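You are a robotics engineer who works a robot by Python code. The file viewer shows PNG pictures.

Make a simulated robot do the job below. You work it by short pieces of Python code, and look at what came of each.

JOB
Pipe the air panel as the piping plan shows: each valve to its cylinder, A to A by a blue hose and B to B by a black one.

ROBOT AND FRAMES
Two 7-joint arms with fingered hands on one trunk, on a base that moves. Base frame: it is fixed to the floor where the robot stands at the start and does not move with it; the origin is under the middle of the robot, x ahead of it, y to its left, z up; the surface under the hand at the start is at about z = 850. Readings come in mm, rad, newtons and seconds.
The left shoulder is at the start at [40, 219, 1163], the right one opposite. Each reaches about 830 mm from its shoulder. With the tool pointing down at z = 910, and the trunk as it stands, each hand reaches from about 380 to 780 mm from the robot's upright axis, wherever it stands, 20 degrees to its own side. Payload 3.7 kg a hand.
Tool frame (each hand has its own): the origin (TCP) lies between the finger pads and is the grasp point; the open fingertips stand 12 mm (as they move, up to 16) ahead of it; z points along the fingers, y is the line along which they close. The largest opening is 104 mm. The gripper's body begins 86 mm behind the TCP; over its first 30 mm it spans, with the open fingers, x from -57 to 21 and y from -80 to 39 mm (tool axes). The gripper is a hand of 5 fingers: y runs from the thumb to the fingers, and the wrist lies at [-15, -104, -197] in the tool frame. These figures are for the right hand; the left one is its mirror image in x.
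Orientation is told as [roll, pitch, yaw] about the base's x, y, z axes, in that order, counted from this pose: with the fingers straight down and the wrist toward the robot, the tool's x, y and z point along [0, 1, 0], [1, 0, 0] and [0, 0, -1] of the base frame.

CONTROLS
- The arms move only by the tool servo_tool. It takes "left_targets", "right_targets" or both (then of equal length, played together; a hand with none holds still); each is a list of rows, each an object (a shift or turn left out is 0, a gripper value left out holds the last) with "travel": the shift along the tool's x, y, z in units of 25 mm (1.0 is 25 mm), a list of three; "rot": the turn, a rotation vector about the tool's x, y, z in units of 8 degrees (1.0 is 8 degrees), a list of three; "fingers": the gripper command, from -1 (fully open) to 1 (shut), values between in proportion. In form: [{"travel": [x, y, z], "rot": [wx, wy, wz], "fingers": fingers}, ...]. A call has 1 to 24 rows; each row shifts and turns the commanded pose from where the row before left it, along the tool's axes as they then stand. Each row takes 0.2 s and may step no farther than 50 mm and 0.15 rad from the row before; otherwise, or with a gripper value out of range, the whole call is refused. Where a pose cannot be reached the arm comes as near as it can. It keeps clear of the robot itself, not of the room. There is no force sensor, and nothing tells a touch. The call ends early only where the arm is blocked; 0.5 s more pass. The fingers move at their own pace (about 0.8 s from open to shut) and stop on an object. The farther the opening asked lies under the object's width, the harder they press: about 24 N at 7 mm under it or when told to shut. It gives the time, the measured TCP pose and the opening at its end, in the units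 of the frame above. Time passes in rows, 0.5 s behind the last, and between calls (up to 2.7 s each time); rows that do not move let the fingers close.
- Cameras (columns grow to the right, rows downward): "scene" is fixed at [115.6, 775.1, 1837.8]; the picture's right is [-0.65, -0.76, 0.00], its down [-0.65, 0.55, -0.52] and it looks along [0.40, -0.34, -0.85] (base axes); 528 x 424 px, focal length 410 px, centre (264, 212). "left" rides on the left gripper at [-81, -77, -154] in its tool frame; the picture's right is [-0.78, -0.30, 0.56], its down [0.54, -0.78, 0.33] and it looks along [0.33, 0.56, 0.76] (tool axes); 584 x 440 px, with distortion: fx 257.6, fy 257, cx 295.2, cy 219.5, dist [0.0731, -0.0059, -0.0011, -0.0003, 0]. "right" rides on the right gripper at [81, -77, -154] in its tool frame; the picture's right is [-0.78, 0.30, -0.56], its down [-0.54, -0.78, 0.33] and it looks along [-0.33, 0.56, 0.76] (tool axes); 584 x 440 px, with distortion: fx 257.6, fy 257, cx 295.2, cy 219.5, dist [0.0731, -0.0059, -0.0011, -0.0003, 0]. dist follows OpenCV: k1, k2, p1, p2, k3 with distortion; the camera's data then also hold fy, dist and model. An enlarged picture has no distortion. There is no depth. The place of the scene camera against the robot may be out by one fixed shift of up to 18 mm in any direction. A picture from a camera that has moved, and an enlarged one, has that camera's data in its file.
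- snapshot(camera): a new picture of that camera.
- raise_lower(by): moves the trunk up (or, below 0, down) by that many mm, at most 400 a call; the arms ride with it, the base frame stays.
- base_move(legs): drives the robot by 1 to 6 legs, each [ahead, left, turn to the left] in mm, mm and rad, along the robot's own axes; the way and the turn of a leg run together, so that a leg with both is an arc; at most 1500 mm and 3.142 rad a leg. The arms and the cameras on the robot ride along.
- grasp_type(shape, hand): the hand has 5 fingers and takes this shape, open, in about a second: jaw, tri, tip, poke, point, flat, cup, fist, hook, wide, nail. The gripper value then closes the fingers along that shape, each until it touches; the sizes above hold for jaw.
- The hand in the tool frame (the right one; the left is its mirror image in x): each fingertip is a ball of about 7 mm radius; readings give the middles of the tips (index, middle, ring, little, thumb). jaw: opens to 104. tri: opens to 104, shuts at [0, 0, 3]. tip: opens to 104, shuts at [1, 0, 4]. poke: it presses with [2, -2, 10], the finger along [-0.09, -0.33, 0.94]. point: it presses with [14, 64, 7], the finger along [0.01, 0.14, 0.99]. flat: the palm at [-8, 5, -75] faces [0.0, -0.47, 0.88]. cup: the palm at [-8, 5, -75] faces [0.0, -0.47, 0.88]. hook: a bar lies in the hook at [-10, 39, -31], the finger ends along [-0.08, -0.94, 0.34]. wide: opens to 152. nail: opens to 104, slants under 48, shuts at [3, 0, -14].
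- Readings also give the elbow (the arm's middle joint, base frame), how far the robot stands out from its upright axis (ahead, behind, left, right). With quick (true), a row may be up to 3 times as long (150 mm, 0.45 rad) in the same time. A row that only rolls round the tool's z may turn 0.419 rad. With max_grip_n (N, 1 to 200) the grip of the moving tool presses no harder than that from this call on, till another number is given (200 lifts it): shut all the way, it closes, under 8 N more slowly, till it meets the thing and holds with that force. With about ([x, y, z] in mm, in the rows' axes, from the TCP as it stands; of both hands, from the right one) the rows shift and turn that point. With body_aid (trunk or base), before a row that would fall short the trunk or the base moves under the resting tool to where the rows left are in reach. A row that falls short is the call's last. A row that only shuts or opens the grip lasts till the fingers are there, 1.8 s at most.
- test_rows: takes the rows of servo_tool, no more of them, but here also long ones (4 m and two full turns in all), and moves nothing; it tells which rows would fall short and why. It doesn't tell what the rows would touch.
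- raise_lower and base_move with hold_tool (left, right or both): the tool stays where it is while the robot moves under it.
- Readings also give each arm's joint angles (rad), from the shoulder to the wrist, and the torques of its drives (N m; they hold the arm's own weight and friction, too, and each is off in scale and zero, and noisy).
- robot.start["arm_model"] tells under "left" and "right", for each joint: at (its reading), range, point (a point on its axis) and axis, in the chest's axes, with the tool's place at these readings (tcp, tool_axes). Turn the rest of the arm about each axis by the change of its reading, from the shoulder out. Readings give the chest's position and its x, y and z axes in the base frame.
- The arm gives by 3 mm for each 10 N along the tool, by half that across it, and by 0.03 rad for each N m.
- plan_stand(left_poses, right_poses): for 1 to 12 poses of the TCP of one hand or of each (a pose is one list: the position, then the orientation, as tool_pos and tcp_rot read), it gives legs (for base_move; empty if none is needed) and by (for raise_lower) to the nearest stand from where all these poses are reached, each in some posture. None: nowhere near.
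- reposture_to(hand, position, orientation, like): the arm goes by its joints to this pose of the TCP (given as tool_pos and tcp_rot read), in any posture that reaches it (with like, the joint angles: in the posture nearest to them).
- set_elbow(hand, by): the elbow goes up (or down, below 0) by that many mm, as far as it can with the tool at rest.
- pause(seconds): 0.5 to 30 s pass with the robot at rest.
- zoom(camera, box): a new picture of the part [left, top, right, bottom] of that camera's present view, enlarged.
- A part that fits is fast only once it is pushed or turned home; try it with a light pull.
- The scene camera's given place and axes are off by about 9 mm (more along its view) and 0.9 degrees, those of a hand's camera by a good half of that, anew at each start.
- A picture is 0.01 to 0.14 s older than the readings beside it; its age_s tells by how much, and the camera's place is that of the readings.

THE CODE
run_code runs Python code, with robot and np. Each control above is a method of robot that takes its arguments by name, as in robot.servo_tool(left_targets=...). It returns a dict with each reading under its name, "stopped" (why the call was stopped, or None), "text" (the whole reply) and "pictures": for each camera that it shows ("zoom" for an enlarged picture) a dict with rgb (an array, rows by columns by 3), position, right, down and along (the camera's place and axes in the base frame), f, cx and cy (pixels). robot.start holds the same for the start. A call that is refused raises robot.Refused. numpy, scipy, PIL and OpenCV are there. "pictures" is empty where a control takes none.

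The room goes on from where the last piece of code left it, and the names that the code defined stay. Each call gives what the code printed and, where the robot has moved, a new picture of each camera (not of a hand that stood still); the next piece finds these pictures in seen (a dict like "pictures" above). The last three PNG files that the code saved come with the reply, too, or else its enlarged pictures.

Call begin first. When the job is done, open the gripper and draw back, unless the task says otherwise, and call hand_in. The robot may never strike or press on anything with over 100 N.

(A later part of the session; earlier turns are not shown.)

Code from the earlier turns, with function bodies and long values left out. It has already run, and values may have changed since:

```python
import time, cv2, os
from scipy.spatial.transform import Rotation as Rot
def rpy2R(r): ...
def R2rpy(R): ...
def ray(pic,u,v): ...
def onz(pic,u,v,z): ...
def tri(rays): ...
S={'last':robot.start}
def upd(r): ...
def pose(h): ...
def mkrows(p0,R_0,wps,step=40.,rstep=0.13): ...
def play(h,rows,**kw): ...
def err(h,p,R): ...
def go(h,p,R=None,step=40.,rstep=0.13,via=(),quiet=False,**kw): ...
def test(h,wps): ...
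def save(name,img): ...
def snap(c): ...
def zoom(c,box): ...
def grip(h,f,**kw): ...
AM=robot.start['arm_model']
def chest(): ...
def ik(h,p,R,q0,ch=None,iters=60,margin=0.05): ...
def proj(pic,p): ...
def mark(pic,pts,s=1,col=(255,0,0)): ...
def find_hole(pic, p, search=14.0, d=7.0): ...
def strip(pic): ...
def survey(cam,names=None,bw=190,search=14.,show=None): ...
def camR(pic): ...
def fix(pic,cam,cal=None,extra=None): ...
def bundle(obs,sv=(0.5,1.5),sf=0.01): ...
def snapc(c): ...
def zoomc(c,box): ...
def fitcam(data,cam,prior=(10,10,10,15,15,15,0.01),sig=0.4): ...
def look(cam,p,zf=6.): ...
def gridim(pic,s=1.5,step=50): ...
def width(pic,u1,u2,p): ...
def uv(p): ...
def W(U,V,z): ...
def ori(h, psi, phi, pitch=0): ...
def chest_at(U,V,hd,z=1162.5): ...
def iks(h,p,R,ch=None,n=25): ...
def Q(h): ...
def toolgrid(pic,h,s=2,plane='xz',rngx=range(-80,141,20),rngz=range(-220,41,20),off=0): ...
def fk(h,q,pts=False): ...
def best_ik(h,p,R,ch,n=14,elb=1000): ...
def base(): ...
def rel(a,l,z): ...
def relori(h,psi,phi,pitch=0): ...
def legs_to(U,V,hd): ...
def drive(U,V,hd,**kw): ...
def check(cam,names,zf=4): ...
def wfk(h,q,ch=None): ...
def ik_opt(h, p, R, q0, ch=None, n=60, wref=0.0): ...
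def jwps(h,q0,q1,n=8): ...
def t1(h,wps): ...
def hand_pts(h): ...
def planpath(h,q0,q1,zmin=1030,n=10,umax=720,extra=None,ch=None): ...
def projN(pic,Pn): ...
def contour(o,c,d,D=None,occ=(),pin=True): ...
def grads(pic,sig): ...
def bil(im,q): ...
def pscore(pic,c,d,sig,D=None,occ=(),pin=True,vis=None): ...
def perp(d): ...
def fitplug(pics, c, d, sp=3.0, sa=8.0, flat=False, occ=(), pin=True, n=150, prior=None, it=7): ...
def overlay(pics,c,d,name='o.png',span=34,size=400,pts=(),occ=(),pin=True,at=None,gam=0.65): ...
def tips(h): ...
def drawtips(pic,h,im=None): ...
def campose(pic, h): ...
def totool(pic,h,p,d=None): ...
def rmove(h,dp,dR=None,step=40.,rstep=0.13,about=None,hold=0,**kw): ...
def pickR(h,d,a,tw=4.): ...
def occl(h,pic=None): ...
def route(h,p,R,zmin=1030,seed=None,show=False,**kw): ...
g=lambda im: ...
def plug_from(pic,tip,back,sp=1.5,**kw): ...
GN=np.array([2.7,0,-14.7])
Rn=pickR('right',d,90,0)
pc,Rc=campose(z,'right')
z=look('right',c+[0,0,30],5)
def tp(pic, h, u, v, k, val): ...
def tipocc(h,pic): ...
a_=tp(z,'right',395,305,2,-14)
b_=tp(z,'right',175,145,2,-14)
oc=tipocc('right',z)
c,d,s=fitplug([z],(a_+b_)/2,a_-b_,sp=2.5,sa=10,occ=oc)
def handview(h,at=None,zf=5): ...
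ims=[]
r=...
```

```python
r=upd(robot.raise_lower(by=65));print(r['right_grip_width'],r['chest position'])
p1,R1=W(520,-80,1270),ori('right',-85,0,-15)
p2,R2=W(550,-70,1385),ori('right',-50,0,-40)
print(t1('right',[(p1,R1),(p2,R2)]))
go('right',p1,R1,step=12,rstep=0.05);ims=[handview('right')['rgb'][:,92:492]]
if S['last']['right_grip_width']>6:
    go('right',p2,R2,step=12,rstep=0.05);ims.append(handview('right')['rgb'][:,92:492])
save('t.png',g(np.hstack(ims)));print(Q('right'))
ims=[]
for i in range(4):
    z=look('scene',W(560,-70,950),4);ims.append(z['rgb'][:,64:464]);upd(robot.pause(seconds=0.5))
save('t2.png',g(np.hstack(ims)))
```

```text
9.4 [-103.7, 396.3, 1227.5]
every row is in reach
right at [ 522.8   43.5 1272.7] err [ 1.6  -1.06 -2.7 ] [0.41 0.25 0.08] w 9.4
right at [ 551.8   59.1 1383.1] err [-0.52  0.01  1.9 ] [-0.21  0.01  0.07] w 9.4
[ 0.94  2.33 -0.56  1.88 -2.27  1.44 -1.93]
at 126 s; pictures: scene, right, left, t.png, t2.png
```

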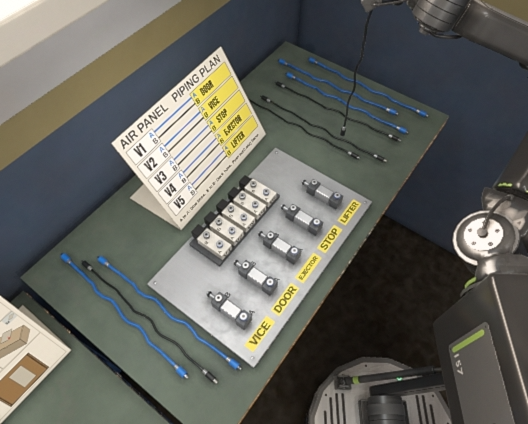

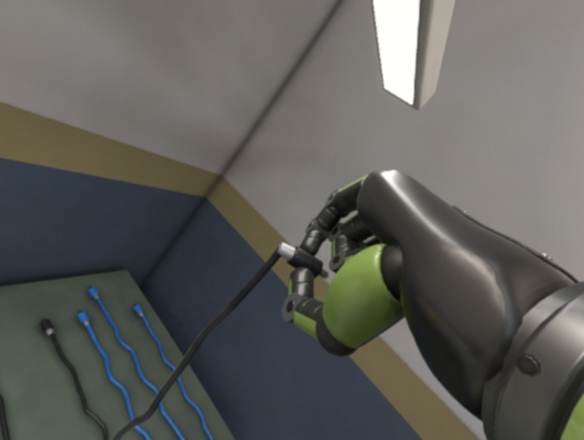

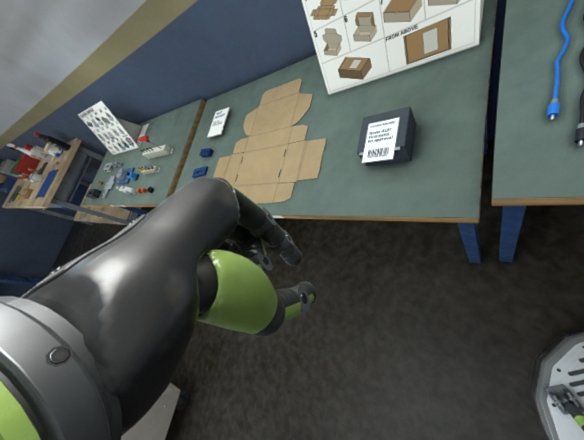

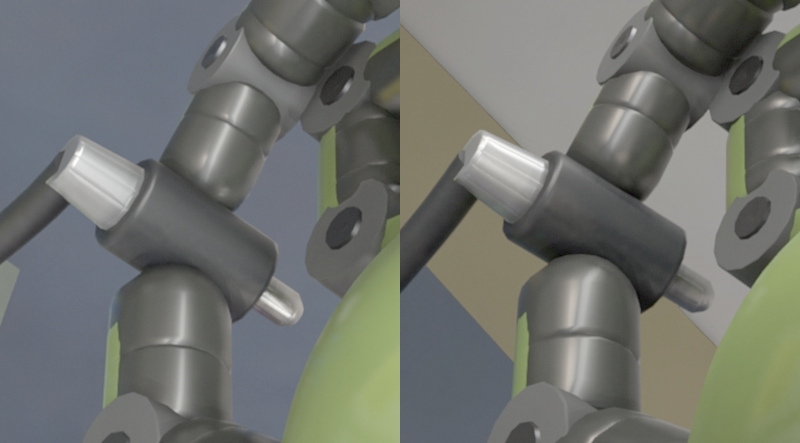

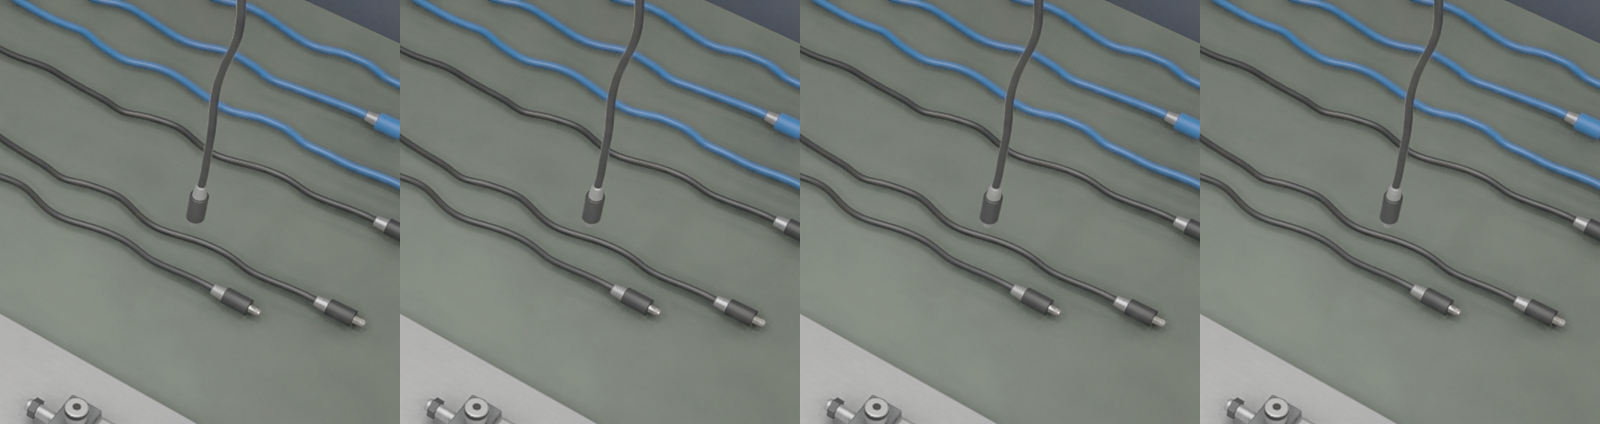

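```python
q,ok=ik_opt('right',p2,R2,Q('right'),chest_at(0,100,0,1227));print(ok,q)
drive(0,100,0,hold_tool='right')
print(S['last']['text'][:1500])
print(err('right',p2,R2))
```

```text
False [-0.91  2.52  1.51  1.85 -2.37  1.96 -1.59]
base [ 20.16 198.93] 11.6 None
time: 130.6
left_tool_pos: [188.4, 630.9, 1265.1]
left_tcp_rot: [0.005, 0.001, 0.442]
left_grip_width: 14.8
left_shape: tip
left_fingertips: [[0.4, 14.3, 4.6], [9.0, -3.3, -46.8], [25.2, -7.1, -56.0], [36.6, -8.0, -62.9], [-0.2, -15.9, 3.0]]
left_joint angles: [0.115, 2.149, 0.438, 2.079, 1.932, -1.204, 0.716]
left_joint torques: [5.69, 8.75, 4.18, -4.58, -0.44, 0.58, -0.04]
left_elbow: [-197.0, 648.4, 1410.2]
right_tool_pos: [553.6, 62.8, 1382.9]
right_tcp_rot: [-0.003, -0.693, -0.635]
right_grip_width: 9.4
right_shape: nail
right_fingertips: [[4.0, 11.2, -14.0], [-9.2, -2.1, -59.8], [-24.6, -5.0, -65.2], [-36.8, -5.1, -70.0], [2.5, -13.1, -14.7]]
right_joint angles: [-0.281, 2.571, 0.681, 1.854, -1.929, 1.766, -1.4]
right_joint torques: [11.17, 2.95, 3.05, -6.2, -1.18, 0.1, 0.06]
right_elbow: [251.1, -94.0, 1488.2]
trunk travel left (down, up): [-466.0, 6.0]
robot x, y, heading: [-26.4, 198.2, 0.436]
stands out: [490.0, 294.0, 561.0, 456.0]
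chest position: [-26.3, 196.5, 1228.9]
chest axes: [[0.9053, 0.4248, -0.0011], [-0.4248, 0.9053, -0.0007], [0.0007, 0.0011, 1.0]]
cut short: leg 1
(array([-2.32, -3.69,  2.1 ]), array([-0.07, -0.31, -0.13]))
at 131 s; pictures: scene, right, left
```

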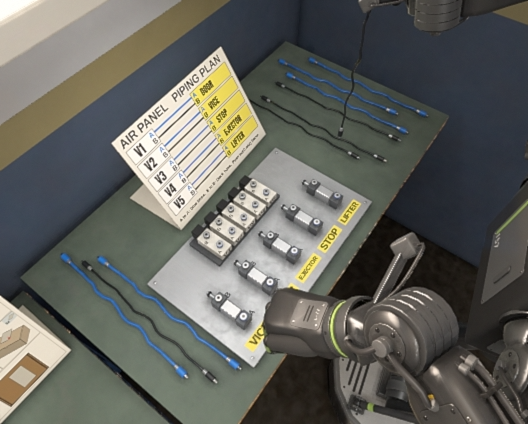

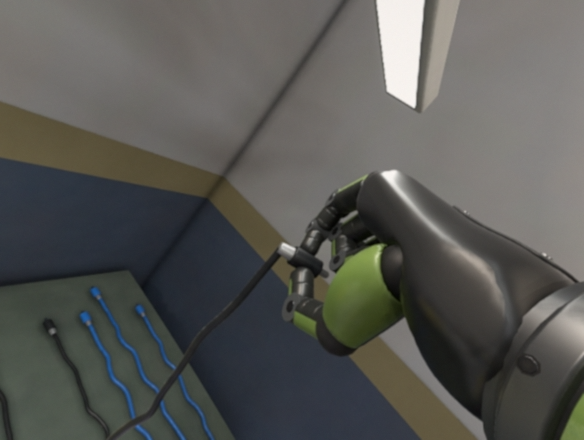

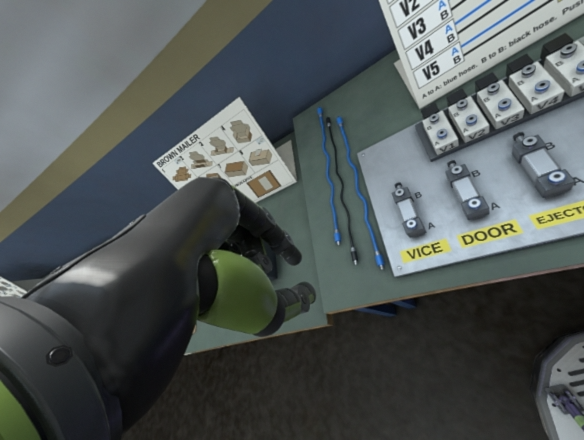

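```python
def marg(h,q):
    lo,hi=np.array(AM[h]['range']).T;return np.minimum(q-lo,hi-q).min()
for psi,phi,pt in[(-20,0,-40),(0,0,-40),(20,0,-40),(0,30,-40),(20,0,-60),(30,30,-40),(0,43,0)]:
    R=ori('right',psi,phi,pt)
    q,ok=ik_opt('right',p2,R,[1.8,1.2,-1.1,1.7,-1.8,1.2,-2],chest_at(0,100,0,1227));print(psi,phi,pt,ok,q,round(marg('right',q),2),t1('right',[(p2,R)])[:110])
```

```text
-20 0 -40 True [ 2.43  0.57 -1.83  1.81 -2.17  1.54 -1.65] 0.47 every row is in reach
0 0 -40 True [ 2.21  0.8  -1.54  1.89 -2.2   1.29 -1.97] 0.62 every row is in reach
20 0 -40 True [ 2.07  0.94 -1.38  1.83 -1.94  0.97 -2.39] 0.61 every row is in reach
0 30 -40 True [ 1.84  1.   -1.16  1.87 -1.98  0.89 -2.09] 0.65 every row is in reach
20 0 -60 True [ 1.51  0.97 -0.88  2.05 -2.48  0.87 -2.23] 0.38 every row is in reach
30 30 -40 False [ 1.36  0.65 -0.34  1.51 -1.57  1.25 -2.95] 0.05 right hand would fall short: row 1 (row 1: joint 7 at its end (1 is at the shoulder); short by 1.0 mm and 0.22
0 43 0 True [ 2.    0.79 -1.25  1.3  -1.31  1.31 -2.23] 0.7 every row is in reach
at 131 s; pictures: scene
```

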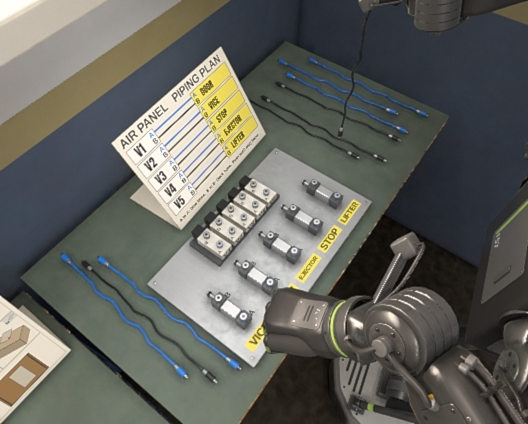

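```python
R2=ori('right',0,0,-40)
go('right',p2,R2,step=12,rstep=0.06)
drive(0,100,0,hold_tool='right');print(Q('right'),S['last']['right_grip_width'])
upd(robot.grasp_type(shape='tri',hand='left'));grip('left',0.2)
p,R=pose('right');hp=p+R@[24,0,-14];hp[2]-=425;print(uv(hp))
GT=np.array([0,0,3.8])
RL=ori('left',0,28)
print(t1('left',[(hp+W(-60,200,150),RL),(hp+W(0,60,10),RL),(hp,RL)]))
```

```text
right at [ 549.5   55.6 1385.7] err [ 1.78  3.51 -0.7 ] [-0.01  0.05  0.14] w 9.4
base [ 0.27 98.41] 0.2 None
[-0.38  2.46  0.9   1.9  -2.02  0.91 -1.71] 9.4
[539.48 -47.85 970.05]
left hand would fall short: row 2, 3 (row 2: joint 1, 2 at its end (1 is at the shoulder); short by 144.0 mm and 0.0 rad; another posture of the arm reaches the last pose; with body_aid the robot looks for a place from which the r
at 141 s; pictures: scene, right, left
```

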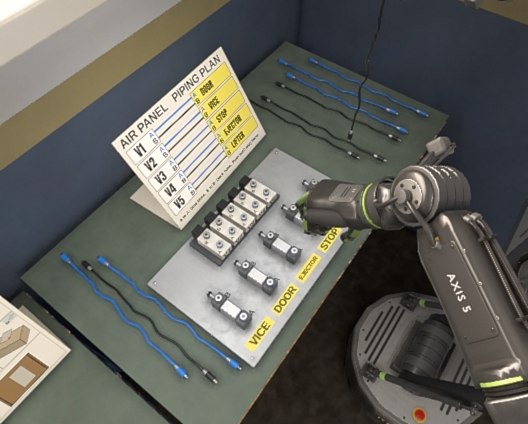

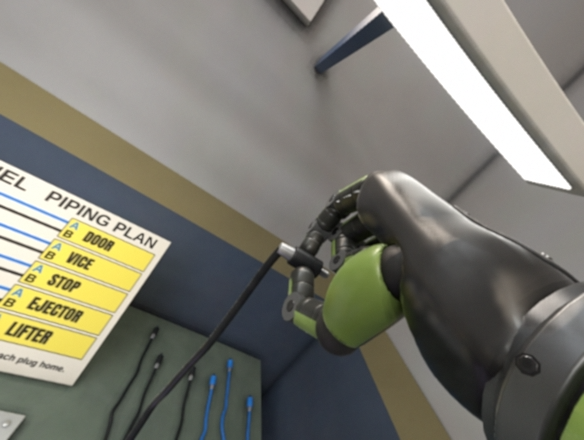

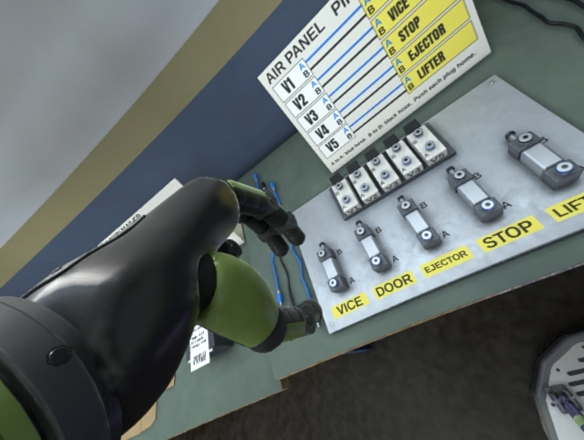

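```python
for psi in(0,-20,-40):
    R=ori('left',psi,28)
    for seed in([1.3,0.3,-1.0,1.3,1.4,-1.2,0.9],[1.3,0.3,-1.0,1.3,-1.7,1.2,-2.2]):
        q,ok=ik_opt('left',hp,R,seed);q2,ok2=ik_opt('left',hp+[0,0,400],R,q);print(psi,ok,q,round(marg('left',q),2),uv(wfk('left',q)[2][3]),ok2,q2)
rp=snapc('right')
for u_,v_ in[(320,68),(540,185),(584,190),(375,0)]:
    o,r_=ray(rp,u_,v_);print(uv(o),uv(r_))
print(S['last']['left_elbow'])
```

```text
0 True [ 1.25  0.12 -1.45  1.45  0.66 -1.06  1.62] 0.52 [ 339.41  335.33 1131.74] True [ 2.18 -0.05 -1.46  0.9   1.66 -1.29  1.22]
0 True [ 1.49  0.11 -1.77  1.45 -2.34  0.88 -1.29] 0.51 [ 353.33  332.67 1199.97] True [ 2.21 -0.04 -1.52  0.9  -1.42  1.26 -1.92]
-20 True [ 1.26  0.15 -1.41  1.33  1.02 -0.84  1.05] 0.55 [ 339.5   346.24 1134.79] True [ 2.13 -0.06 -1.43  0.72  1.9  -1.25  0.72]
-20 True [ 1.41  0.16 -1.63  1.33 -2.01  0.7  -1.99] 0.56 [ 349.1   348.22 1176.11] True [ 2.14 -0.06 -1.44  0.72 -1.23  1.25 -2.42]
-40 True [ 1.29  0.1  -1.4   1.08  1.55 -0.82  0.31] 0.5 [ 343.65  328.9  1145.  ] False [ 2.1  -0.3  -1.11  0.13  1.87 -1.48  0.09]
-40 True [ 1.3   0.1  -1.41  1.08 -1.58  0.81 -2.83] 0.17 [ 344.    329.1  1146.33] False [ 2.03 -0.25 -0.84  0.31 -1.57  1.5  -2.95]
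[ 387.24   14.35 1452.33] [ 0.97 -0.09  0.24]
[ 387.24   14.35 1452.33] [ 0.62 -0.72  0.32]
[ 387.24   14.35 1452.33] [ 0.56 -0.75  0.35]
[ 387.24   14.35 1452.33] [ 0.89 -0.1   0.44]
[-100.8, 570.9, 1409.2]
at 141 s; pictures: none, as the robot has not moved
```

```python
def repost(h,p,R,seed):
    q,ok=ik_opt(h,p,R,seed);print('like',ok,q)
    r=upd(robot.reposture_to(hand=h,position=[float(x) for x in p],orientation=[float(x) for x in R2rpy(R)],like=[float(x) for x in q]))
    print(h,'q',Q(h),'err',*err(h,p,R),r['stopped']);return r
RL=ori('left',-10,28)
repost('left',W(480,280,1150),RL,[1.3,0.3,-1.2,1.6,1.0,-1.1,1.2])
wps=[(hp+W(-10,150,40),RL),(hp+W(-10,60,0),RL),(hp,RL),(hp+[0,0,380],RL)];print(t1('left',wps))
go('left',*wps[1],via=wps[:1]);print(Q('left'))
upd(robot.pause(seconds=3))
z=look('left',hp,3);z2=look('scene',hp,6);save('t.png',g(np.hstack([z['rgb'][:424],z2['rgb']])))
```

```text
like True [ 1.41  1.09 -1.06  1.94  1.55 -1.15  0.83]
left q [ 1.33  1.08 -0.98  1.96  1.52 -1.18  0.84] err [0.42 0.23 0.3 ] [0.19 0.07 0.16] None
every row is in reach
left at [514.7 134.9 970.1] err [-2.39 -0.62 -0.05] [ 0.14 -0.05 -0.01] w 42.3
[ 1.13  0.31 -1.29  1.59  0.77 -1.    1.26]
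at 150 s; pictures: scene, left, t.png
```

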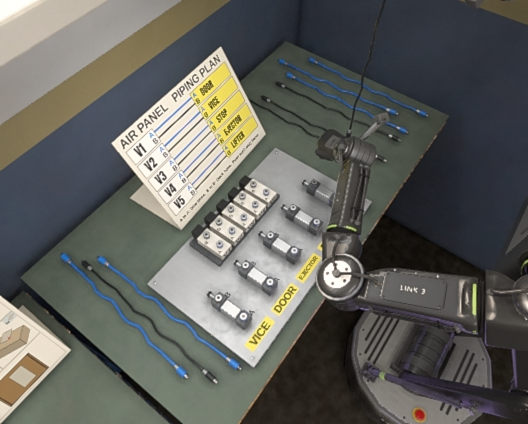

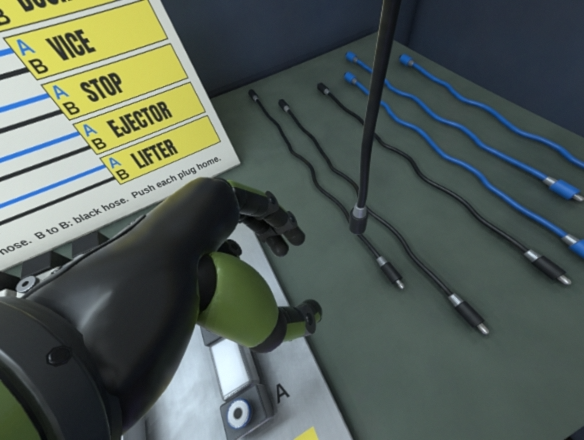

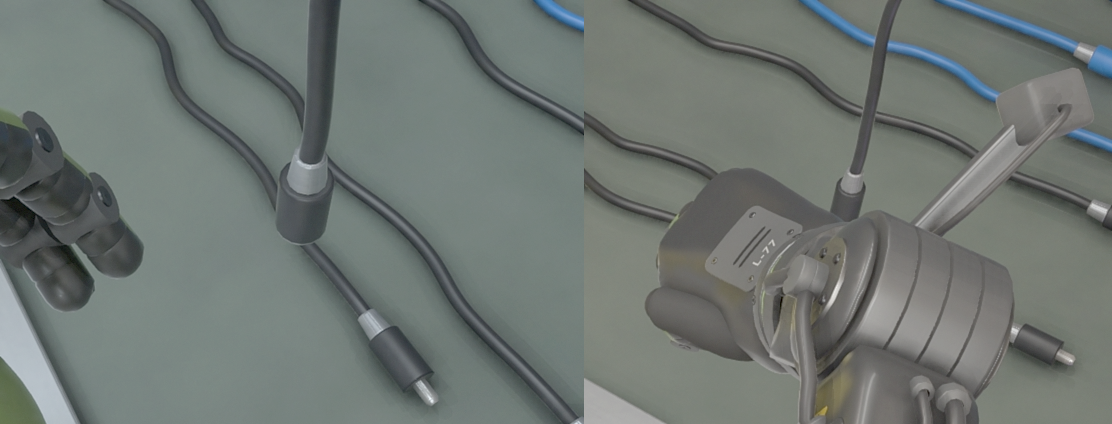

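```python
def coarse(pic,c,d,rad=20.,depths=(-24,-16,-8,0,8,16,24),occ=(),pin=True,flat=False,top=1):
    o=pic['position'];v=c-o;D=np.linalg.norm(v);v=v/D;best=[]
    for dz in depths:
        cc=c+v*dz;s=pic['f']/((cc-o)@pic['along'])
        Pw,T,vis=contour(o,cc,d,None,(),pin);Pw,T=Pw[vis],T[vis]
        q=projN(pic,Pw);t=projN(pic,Pw+.1*T)-q;t/=np.linalg.norm(t,axis=1)[:,None]+1e-9
        gx,gy=grads(pic,max(1.,round(0.5*pic['f']/((c-o)@pic['along']),1)))
        st=np.arange(-rad,rad+.1,0.7)*s;sh=np.stack(np.meshgrid(st,st),-1).reshape(-1,2)
        X=(q[None,:,0]+sh[:,None,0]).astype(np.float32);Y=(q[None,:,1]+sh[:,None,1]).astype(np.float32)
        GX=cv2.remap(gx,X,Y,cv2.INTER_NEAREST);GY=cv2.remap(gy,X,Y,cv2.INTER_NEAREST)
        tx,ty=t[None,:,:1].astype(np.float32),t[None,:,1:].astype(np.float32)
        gn=np.sqrt(((GX*ty-GY*tx)**2).mean(2));gt=np.sqrt(((GX*tx+GY*ty)**2).mean(2));m=np.maximum(gn-.8*gt,0)
        sc_=(m/(m+4)).mean(1);i=sc_.argmax();u=proj(pic,cc)+sh[i];oo,r_=ray(pic,*u)
        best.append((sc_[i],onz(pic,*u,c[2]) if flat else oo+r_*(D+dz)))
    best.sort(key=lambda t:-t[0]);return best[0][1],best[0][0]
DOWN=np.array([0,0,-1.])
t=time.time();c,s=coarse(z,hp,DOWN,25);print(uv(c),s,time.time()-t)
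z=look('left',c,6);c,s=coarse(z,c,DOWN,5,(-8,-4,0,4,8))
c,d,s=fitplug([z],c,DOWN,sp=1.5,sa=3,it=5);print(uv(c),d,s)
c_s,s=coarse(z2,c,DOWN,6,(0,));print(uv(c_s),tri([ray(z,*proj(z,c)),ray(z2,*proj(z2,c_s))]))
overlay([z,z2],c,d,size=400,span=24)
```

```text
[546.2  -54.57 966.59] 0.5683639964843274 1.0168538093566895
[544.15 -52.58 970.62] [ 0.01 -0.   -1.  ] [0.44]
[544.67 -52.62 970.83] (array([542.01,  74.56, 970.37]), [0.2703208836359443, 0.2703208836360816])
at 150 s; pictures: o.png
```

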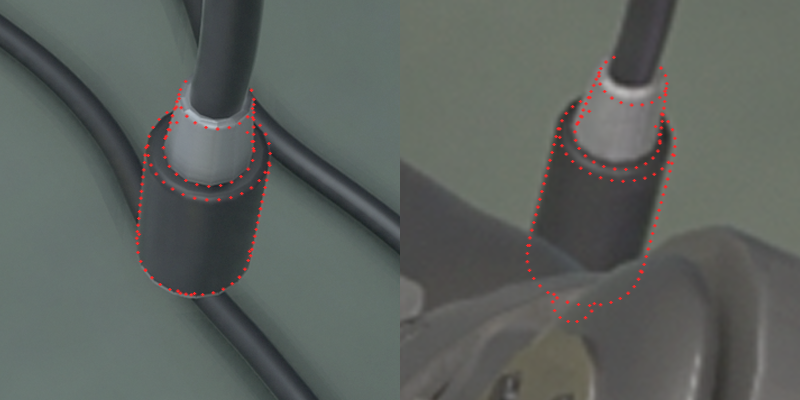

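```python
def hangfit(h,c,rad=6,depths=(-8,-4,0,4,8)):
    z=look(h,c,6);c,s=coarse(z,c,DOWN,rad,depths);c,d,s=fitplug([z],c,DOWN,sp=1.5,sa=2,it=5,n=100);return z,c,d,s
pc,Rc=campose(z,'left');e=Rc@np.array([-np.cos(np.radians(28)),0,np.sin(np.radians(28))]);print(uv(e))
rmove('left',c+[0,0,1.5]-e*20-(pc+Rc@GT),step=20);grip('left',0.4)
z,c,d,s=hangfit('left',c);print(uv(c),d,s);pc,Rc=campose(z,'left')
rmove('left',c+[0,0,1.5]-(pc+Rc@GT),step=10)
z,c,d,s=hangfit('left',c,3,(0,));print(uv(c),d,s,totool(z,'left',c,d),S['last']['left_fingertips'])
overlay([z],c,d,size=440,span=30)
```

```text
[-0.17 -0.98  0.  ]
[546.23 -53.08 967.51] [-0.04  0.   -1.  ] [0.42]
[544.91 -50.51 966.44] [-0.03 -0.01 -1.  ] [0.48] (array([ 2.01, -0.43,  4.8 ]), array([ 0.46, -0.03,  0.89])) [[-8.4, 22.4, 4.2], [9.2, 23.0, 3.8], [24.5, -7.6, -55.0], [37.1, -8.6, -61.1], [0.0, -23.1, 3.4]]
at 155 s; pictures: scene, left, o.png
```

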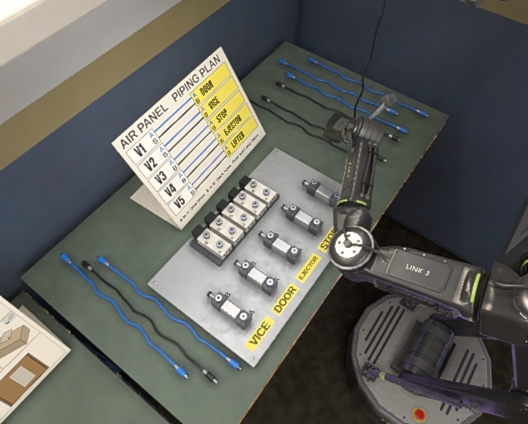

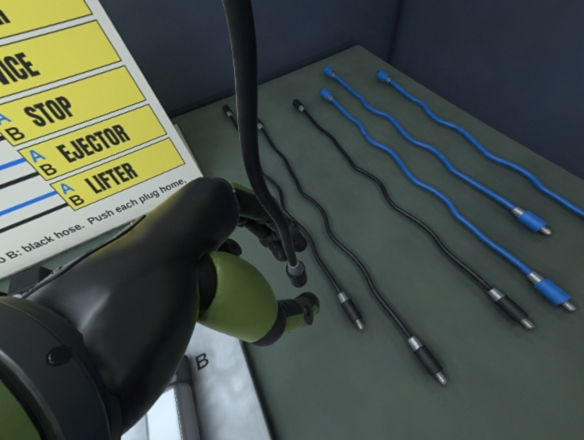

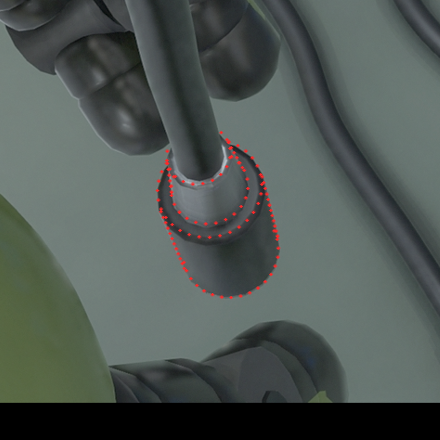

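```python
r=grip('left',1.0,max_grip_n=7.5);print(r['left_grip_width'])
r=upd(robot.pause(seconds=2));print(r['left_grip_width'],r['left_fingertips'])
def tipocc(h,pic):
    p,R=campose(pic,h);f=np.array(S['last'][h+'_fingertips']);T=f[4]
    o=[(f[0],7),(T,8.5)]
    if S['last'][h+'_shape']!='nail':o+=[(T+[0,-5,-9],9.5),(T+[0,-11,-18],11)]
    return [(p+R@c,r) for c,r in o]
INH={}
def inhand(h,guess=None,others=(),sp=1.5,sa=6,show=True,n=120):
    p,R=pose(h);ct,dt=guess if guess is not None else INH[h]
    z=look(h,p+R@ct,6);p,R=campose(z,h);oc=tipocc(h,z)
    pics=[z]+[look(o,p+R@ct,6) for o in others]
    c,d,s=fitplug(pics,p+R@ct,R@dt,sp=sp,sa=sa,occ=oc,n=n)
    INH[h]=totool(z,h,c,d);print(h,'in hand',*INH[h],'a=%.1f'%np.degrees(np.arctan2(abs(INH[h][1][0]),INH[h][1][2])),s,'w',S['last'][h+'_grip_width'])
    if show:overlay(pics,c,d,size=440,span=28,occ=oc,name='ih_'+h+'.png')
    return z,c,d
z,c,d=inhand('left',(np.array([1,1.5,5]),np.array([.46,0,.89])))
```

```text
7.1
5.3 [[-8.7, 6.8, 4.2], [8.6, 9.7, 3.7], [25.3, -4.6, -64.3], [36.7, -5.5, -70.3], [-0.2, -12.5, 3.3]]
left in hand [3.1  0.06 4.79] [ 0.35 -0.06  0.93] a=20.6 [0.46] w 5.3
at 158 s; pictures: scene, left, ih_left.png
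```

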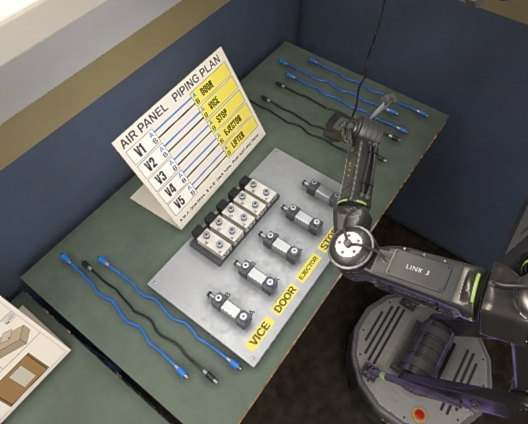

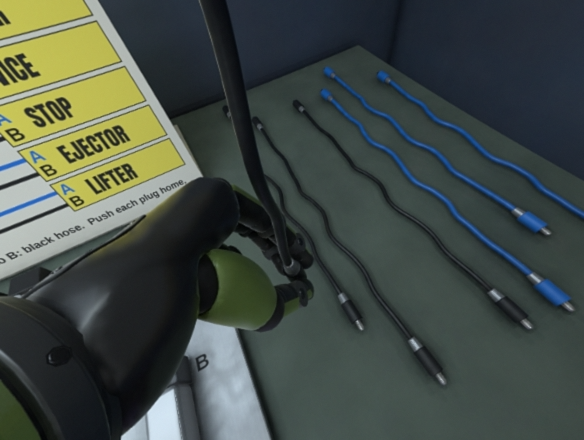

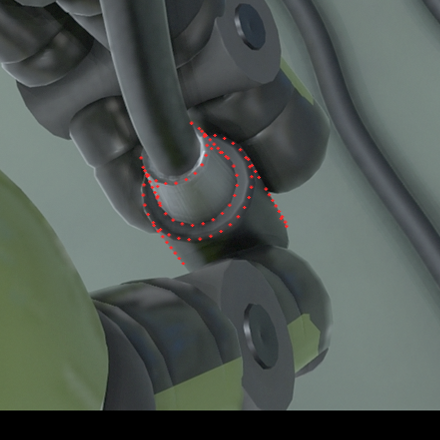

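```python
def rows2(wl,wr,step=25.,rstep=0.08):
    cur={h:pose(h) for h in('left','right')};out={'left':[],'right':[]}
    for a_,b_ in zip(wl,wr):
        tg={'left':a_,'right':b_};n=1
        for h in tg:
            n=max(n,int(np.ceil(np.linalg.norm(tg[h][0]-cur[h][0])/step)),int(np.ceil(Rot.from_matrix(cur[h][1].T@tg[h][1]).magnitude()/rstep)))
        for h in tg:
            p,R=cur[h];rv=Rot.from_matrix(R.T@tg[h][1]).as_rotvec();dR=Rot.from_rotvec(rv/n).as_matrix();dp=(tg[h][0]-p)/n
            for i in range(n):
                out[h].append({'travel':(R.T@dp/25).tolist(),'rot':(np.degrees(rv/n)/8).tolist()});R=R@dR
            cur[h]=tg[h]
    return out
def test2(wl,wr):
    o=rows2(wl,wr,1e4,3);tx=robot.test_rows(left_targets=o['left'],right_targets=o['right'])['text']
    return '\n'.join(l[:260] for l in tx.split('\n') if 'fingertips' not in l)
def go2(wl,wr,step=25.,rstep=0.08):
    o=rows2(wl,wr,step,rstep)
    for i in range(0,len(o['left']),24):
        r=upd(robot.servo_tool(left_targets=o['left'][i:i+24],right_targets=o['right'][i:i+24]))
        if r['stopped']:print('STOPPED',r['stopped']);break
    for h,w in(('left',wl),('right',wr)):print(h,uv(pose(h)[0]).round(),'err',*[x.round(1) for x in err(h,*w[-1])],'w',r[h+'_grip_width'],Q(h))
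    return r
wl=[(W(545,60,1060),ori('left',0,20)),(W(545,100,1180),ori('left',0,15)),(W(545,70,1290),ori('left',0,10)),(W(545,10,1345),ori('left',0,5))]
wr=[(W(545,-160,1310),ori('right',0,10,-25)),(W(545,-190,1180),ori('right',0,20,-10)),(W(545,-150,1060),ori('right',0,30)),(W(545,-70,990),ori('right',0,40))]
print(test2(wl,wr))
```

```text
every row is in reach
at 158 s; pictures: scene
```

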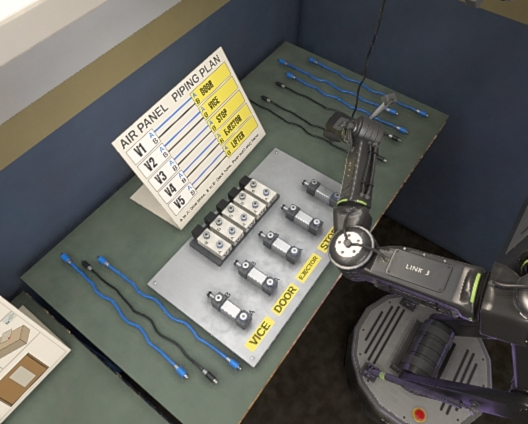

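```python
go2(wl[:2],wr[:2],step=15,rstep=0.05)
z=zoomc('scene',[250,0,480,185]);save('t.png',g(z['rgb']))
z,c,d=inhand('left')
```

```text
left [ 543.  100. 1180.] err [1.5 0.6 0.2] [-0.3 -0.1 -0.2] w 4.7 [ 1.58  0.36 -1.12  1.63  1.06 -1.58  1.24]
right [ 544. -188. 1180.] err [ 1.7 -1.8 -0.3] [ 0.1 -0.2  0.1] w 8.1 [-0.64  2.04  0.74  1.8  -1.41  0.67 -2.42]
left in hand [3.98 1.24 6.28] [ 0.31 -0.09  0.95] a=18.0 [0.46] w 4.7
at 163 s; pictures: scene, right, left, t.png, ih_left.png
```

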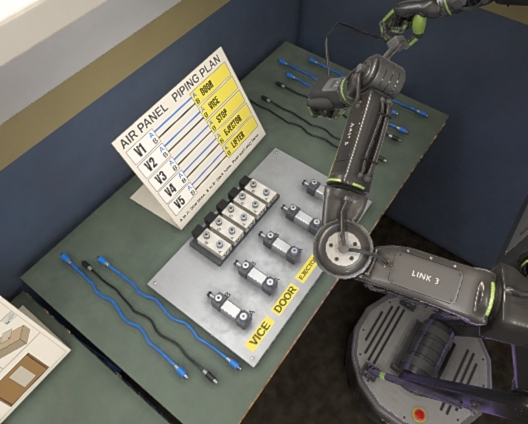

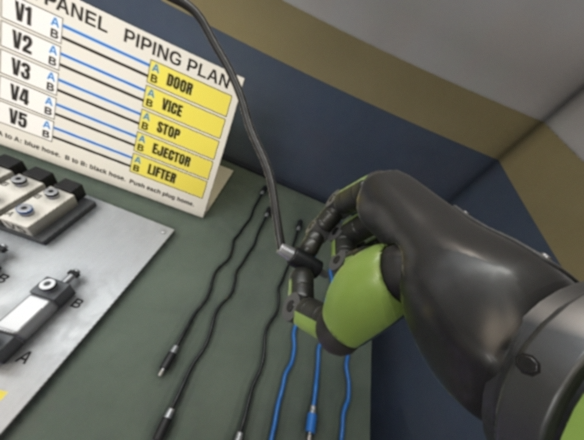

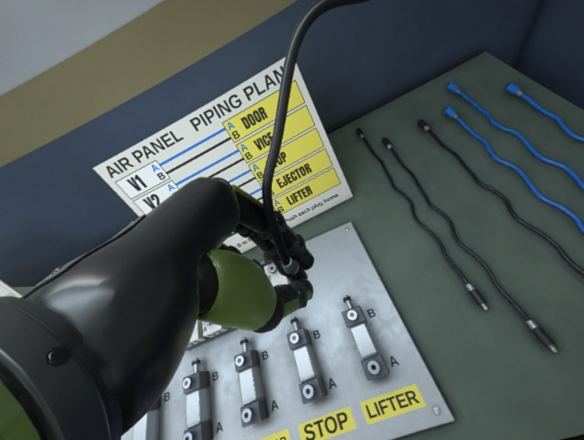

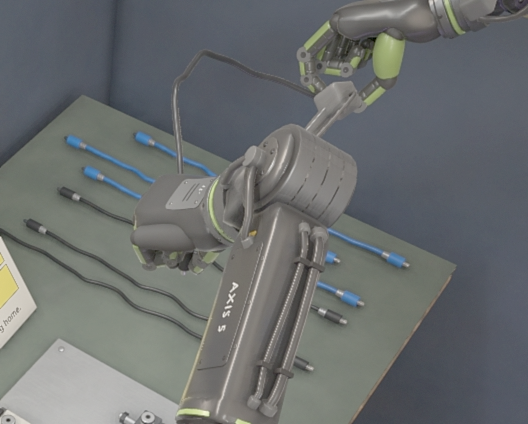

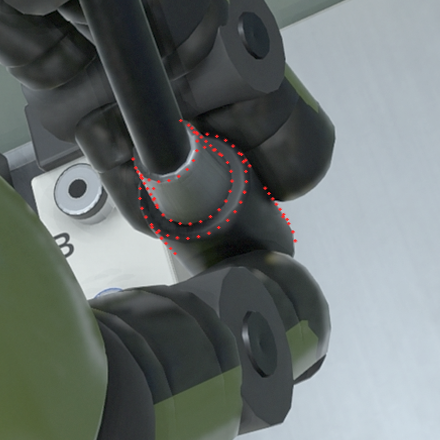

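```python
upd(robot.pause(seconds=5))
z=zoomc('scene',[250,0,480,185]);z1=handview('right');save('t.png',g(np.hstack([z['rgb'],z1['rgb'][:424]])))
print(S['last']['right_grip_width'],S['last']['right_fingertips'],S['last']['left_grip_width'],S['last']['left_fingertips'])
```

```text
8.1 [[3.9, 11.2, -14.1], [-9.2, -2.1, -59.8], [-25.0, -4.0, -64.8], [-37.1, -4.7, -70.7], [1.8, -12.6, -15.1]] 4.7 [[-9.4, 6.1, 4.1], [8.4, 9.5, 3.8], [25.3, -4.6, -64.3], [37.6, -4.4, -69.8], [0.9, -11.6, 2.6]]
at 168 s; pictures: scene, t.png
```

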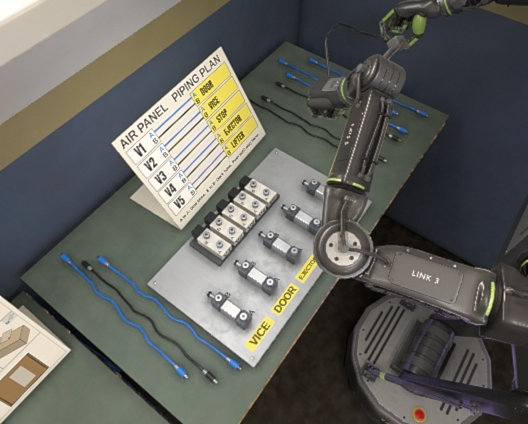

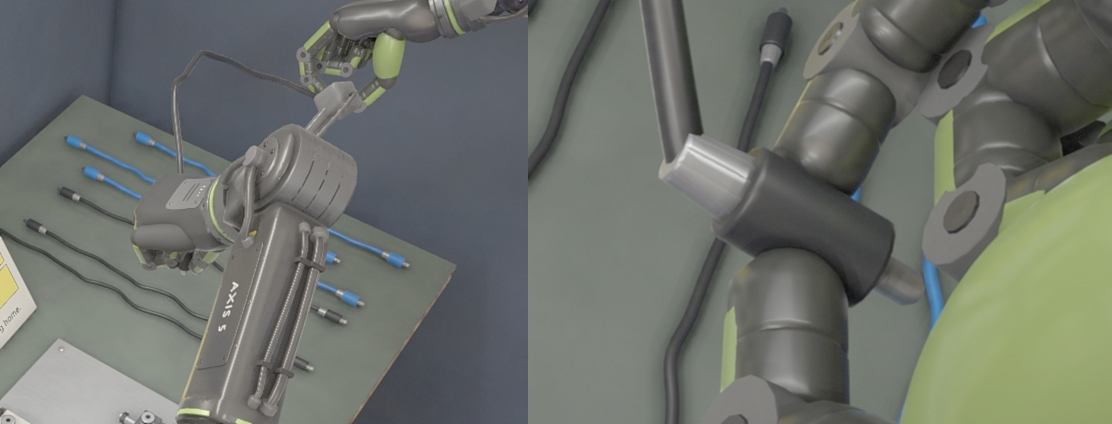

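```python
go2(wl[2:3],wr[2:3],step=12,rstep=0.05)
z=zoomc('scene',[250,0,480,185]);z1=handview('right');ims=[z['rgb'],z1['rgb'][:424]]
save('t.png',g(np.hstack(ims)))
z,c,d=inhand('left')
```

```text
left [ 544.   69. 1291.] err [ 0.8  0.9 -1.3] [-0.   0.1  0.1] w 4.7 [ 1.85  0.15 -1.09  1.29  1.16 -1.71  1.1 ]
right [ 546. -150. 1060.] err [-1.  -0.7  0.1] [-0.2  0.2 -0.2] w 8.2 [-0.96  2.1   0.74  1.75 -1.25  0.43 -2.48]
left in hand [3.98 0.72 6.05] [ 0.36 -0.15  0.92] a=21.6 [0.4] w 4.7
at 171 s; pictures: scene, right, left, t.png, ih_left.png
```

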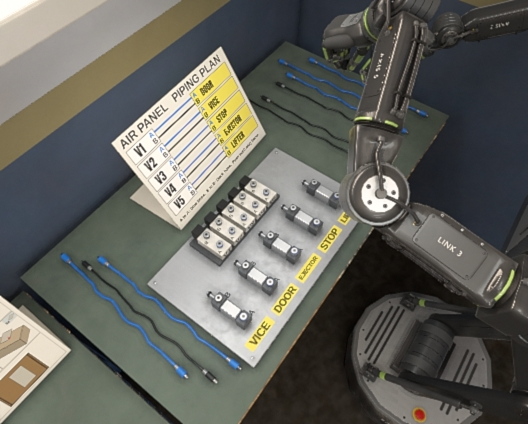

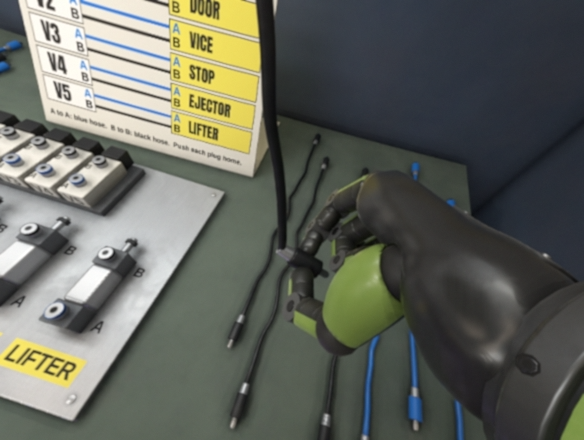

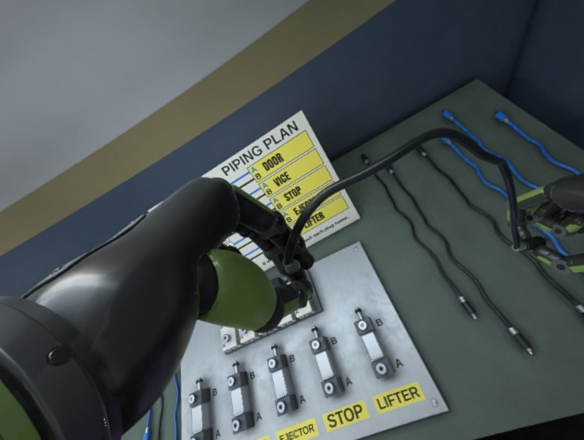

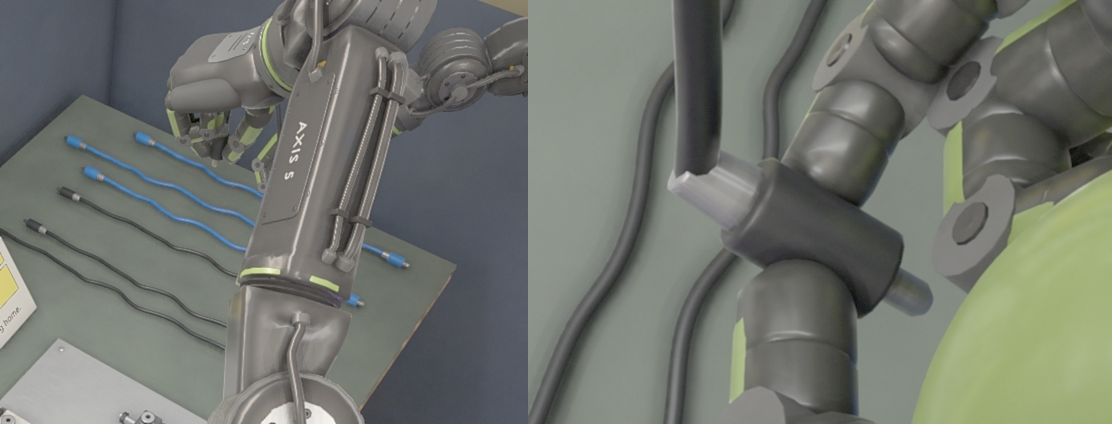

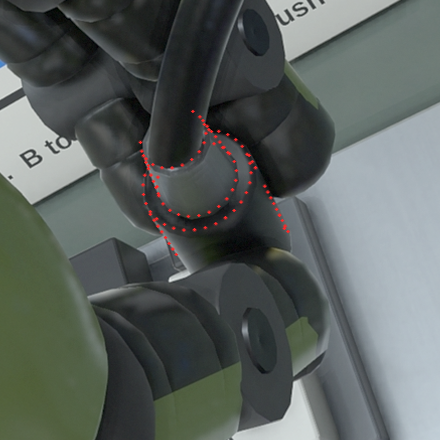

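```python
wl4=[(W(545,20,1335),ori('left',0,10))];wr4=[(W(545,-95,1010),ori('right',0,40))]
go2(wl4,wr4,step=12,rstep=0.05)
s0=snapc('right')
r=grip('right',0.1);upd(robot.pause(seconds=1))
s1=snapc('right')
rmove('right',W(-10,-50,0),step=15);upd(robot.pause(seconds=2))
save('t.png',g(np.hstack([s0['rgb'],s1['rgb']])))
z,c,d=inhand('left')
```

```text
left [ 546.   21. 1334.] err [-1.3 -1.   0.8] [-0.  -0.  -0.3] w 4.7 [ 1.98 -0.04 -1.11  1.    1.19 -1.7   1.04]
right [ 543.  -96. 1009.] err [1.9 1.3 0.7] [-0.  -0.2 -0. ] w 8.2 [-1.15  2.18  0.73  1.76 -1.14  0.15 -2.48]
left in hand [2.85 0.11 5.37] [0.57 0.02 0.82] a=34.6 [0.37] w 4.0
at 179 s; pictures: scene, right, left, t.png, ih_left.png
```

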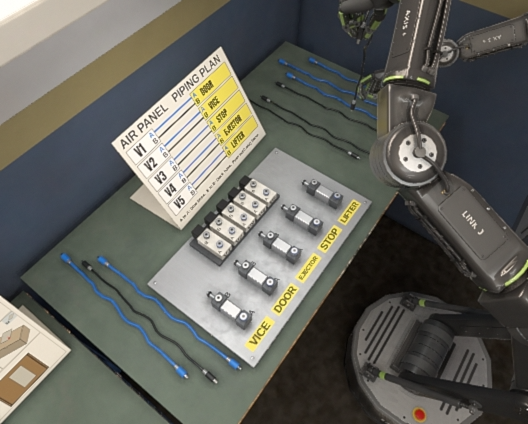

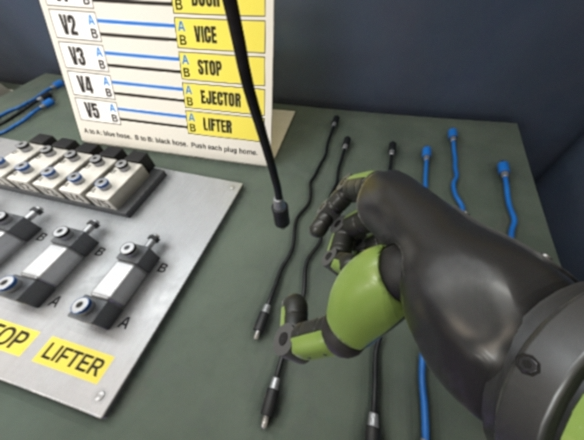

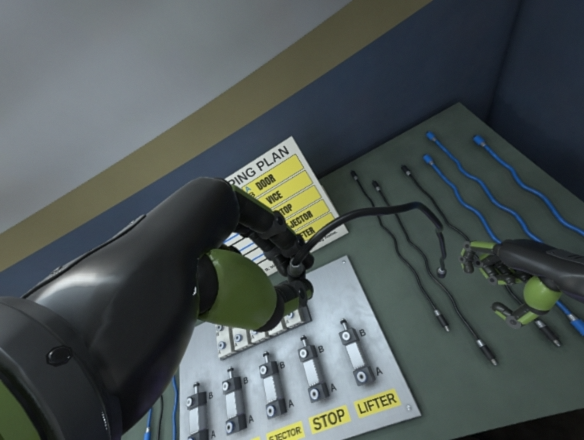

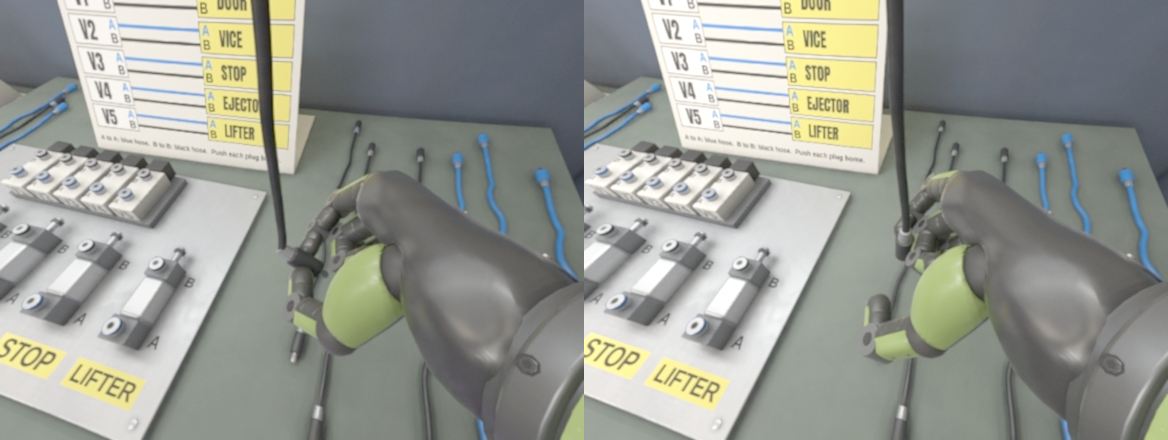

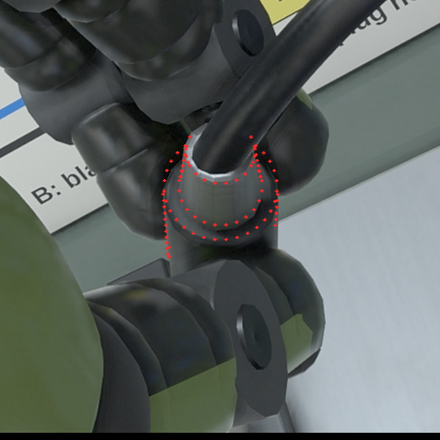

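```python
print(uv(np.array(S['last']['right_elbow'])))
r=upd(robot.set_elbow(hand='right',by=-200));print(Q('right'),uv(np.array(r['right_elbow'])))
RR=ori('right',0,28)
p=W(500,-250,1100);print(t1('right',[(p,RR)]));go('right',p,RR);print(Q('right'))
upd(robot.grasp_type(shape='tri',hand='right'));grip('right',0.2)
for seed in([1.0,0.6,-1.0,1.7,1.4,-1.0,0.9],Q('right')):
    q,ok=ik_opt('right',p,RR,seed);print(ok,q,marg('right',q))
```

```text
[ 190.95 -395.28 1282.7 ]
[-1.17  2.05  0.76  1.73 -0.83  0.24 -2.9 ] [ 190.95 -395.28 1282.7 ]
every row is in reach
right at [ 542.9 -127.2 1100.9] err [ 1.37 -0.37 -0.9 ] [0.14 0.09 0.14] w 46.5
[-0.58  1.85  0.52  1.75 -1.09  0.7  -2.8 ]
True [ 0.9   1.31 -0.62  1.74  1.63 -1.11  0.49] 0.7748032306312476
True [-0.72  1.81  0.7   1.74 -1.16  0.75 -2.76] 0.23722600338090238
at 187 s; pictures: scene, right
```

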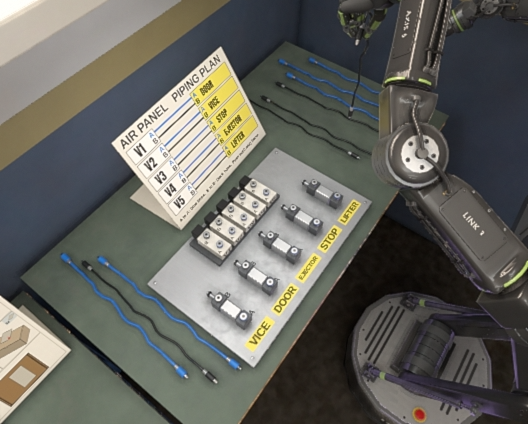

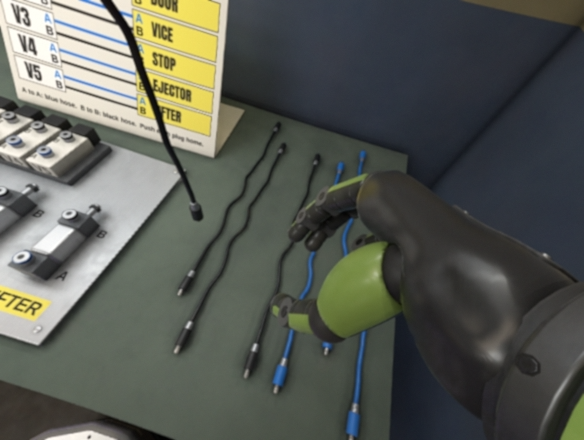

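```python
def sweep(h,q0,q1):
    A=[]
    for t in np.linspace(0,1,25):
        p,R,js=wfk(h,q0+(q1-q0)*t);A+= [uv(x) for x in np.vstack([p+hand_pts(h)@R.T,js[3],js[5]])]
    A=np.array(A).reshape(25,7,3);print('hand',A[:,:5].reshape(-1,3).min(0).round(),A[:,:5].reshape(-1,3).max(0).round(),'elbow',A[:,5].min(0).round(),A[:,5].max(0).round())
q1,ok=ik_opt('right',p,RR,[1.0,0.6,-1.0,1.7,1.4,-1.0,0.9]);sweep('right',Q('right'),q1)
```

```text
hand [ 384. -514. 1086.] [ 579. -230. 1364.] elbow [  61. -442. 1180.] [ 125. -427. 1297.]
at 187 s; pictures: none, as the robot has not moved
```

```python
drive(0,280,0)
p=pose('right')[0];q1,ok=ik_opt('right',p,RR,q1);sweep('right',Q('right'),q1)
repost('right',p,RR,q1)
print(S['last']['left_grip_width'])
```

```text
base [ -0.96 276.11] -0.4 None
hand [ 380. -333. 1085.] [ 574.  -51. 1365.] elbow [  57. -261. 1181.] [ 120. -246. 1298.]
like True [ 0.89  1.31 -0.62  1.74  1.63 -1.11  0.48]
right q [ 0.86  1.31 -0.58  1.75  1.62 -1.12  0.49] err [0.7 0.1 0.3] [ 0.12 -0.09  0.02] None
3.9
at 196 s; pictures: scene, right, left
```

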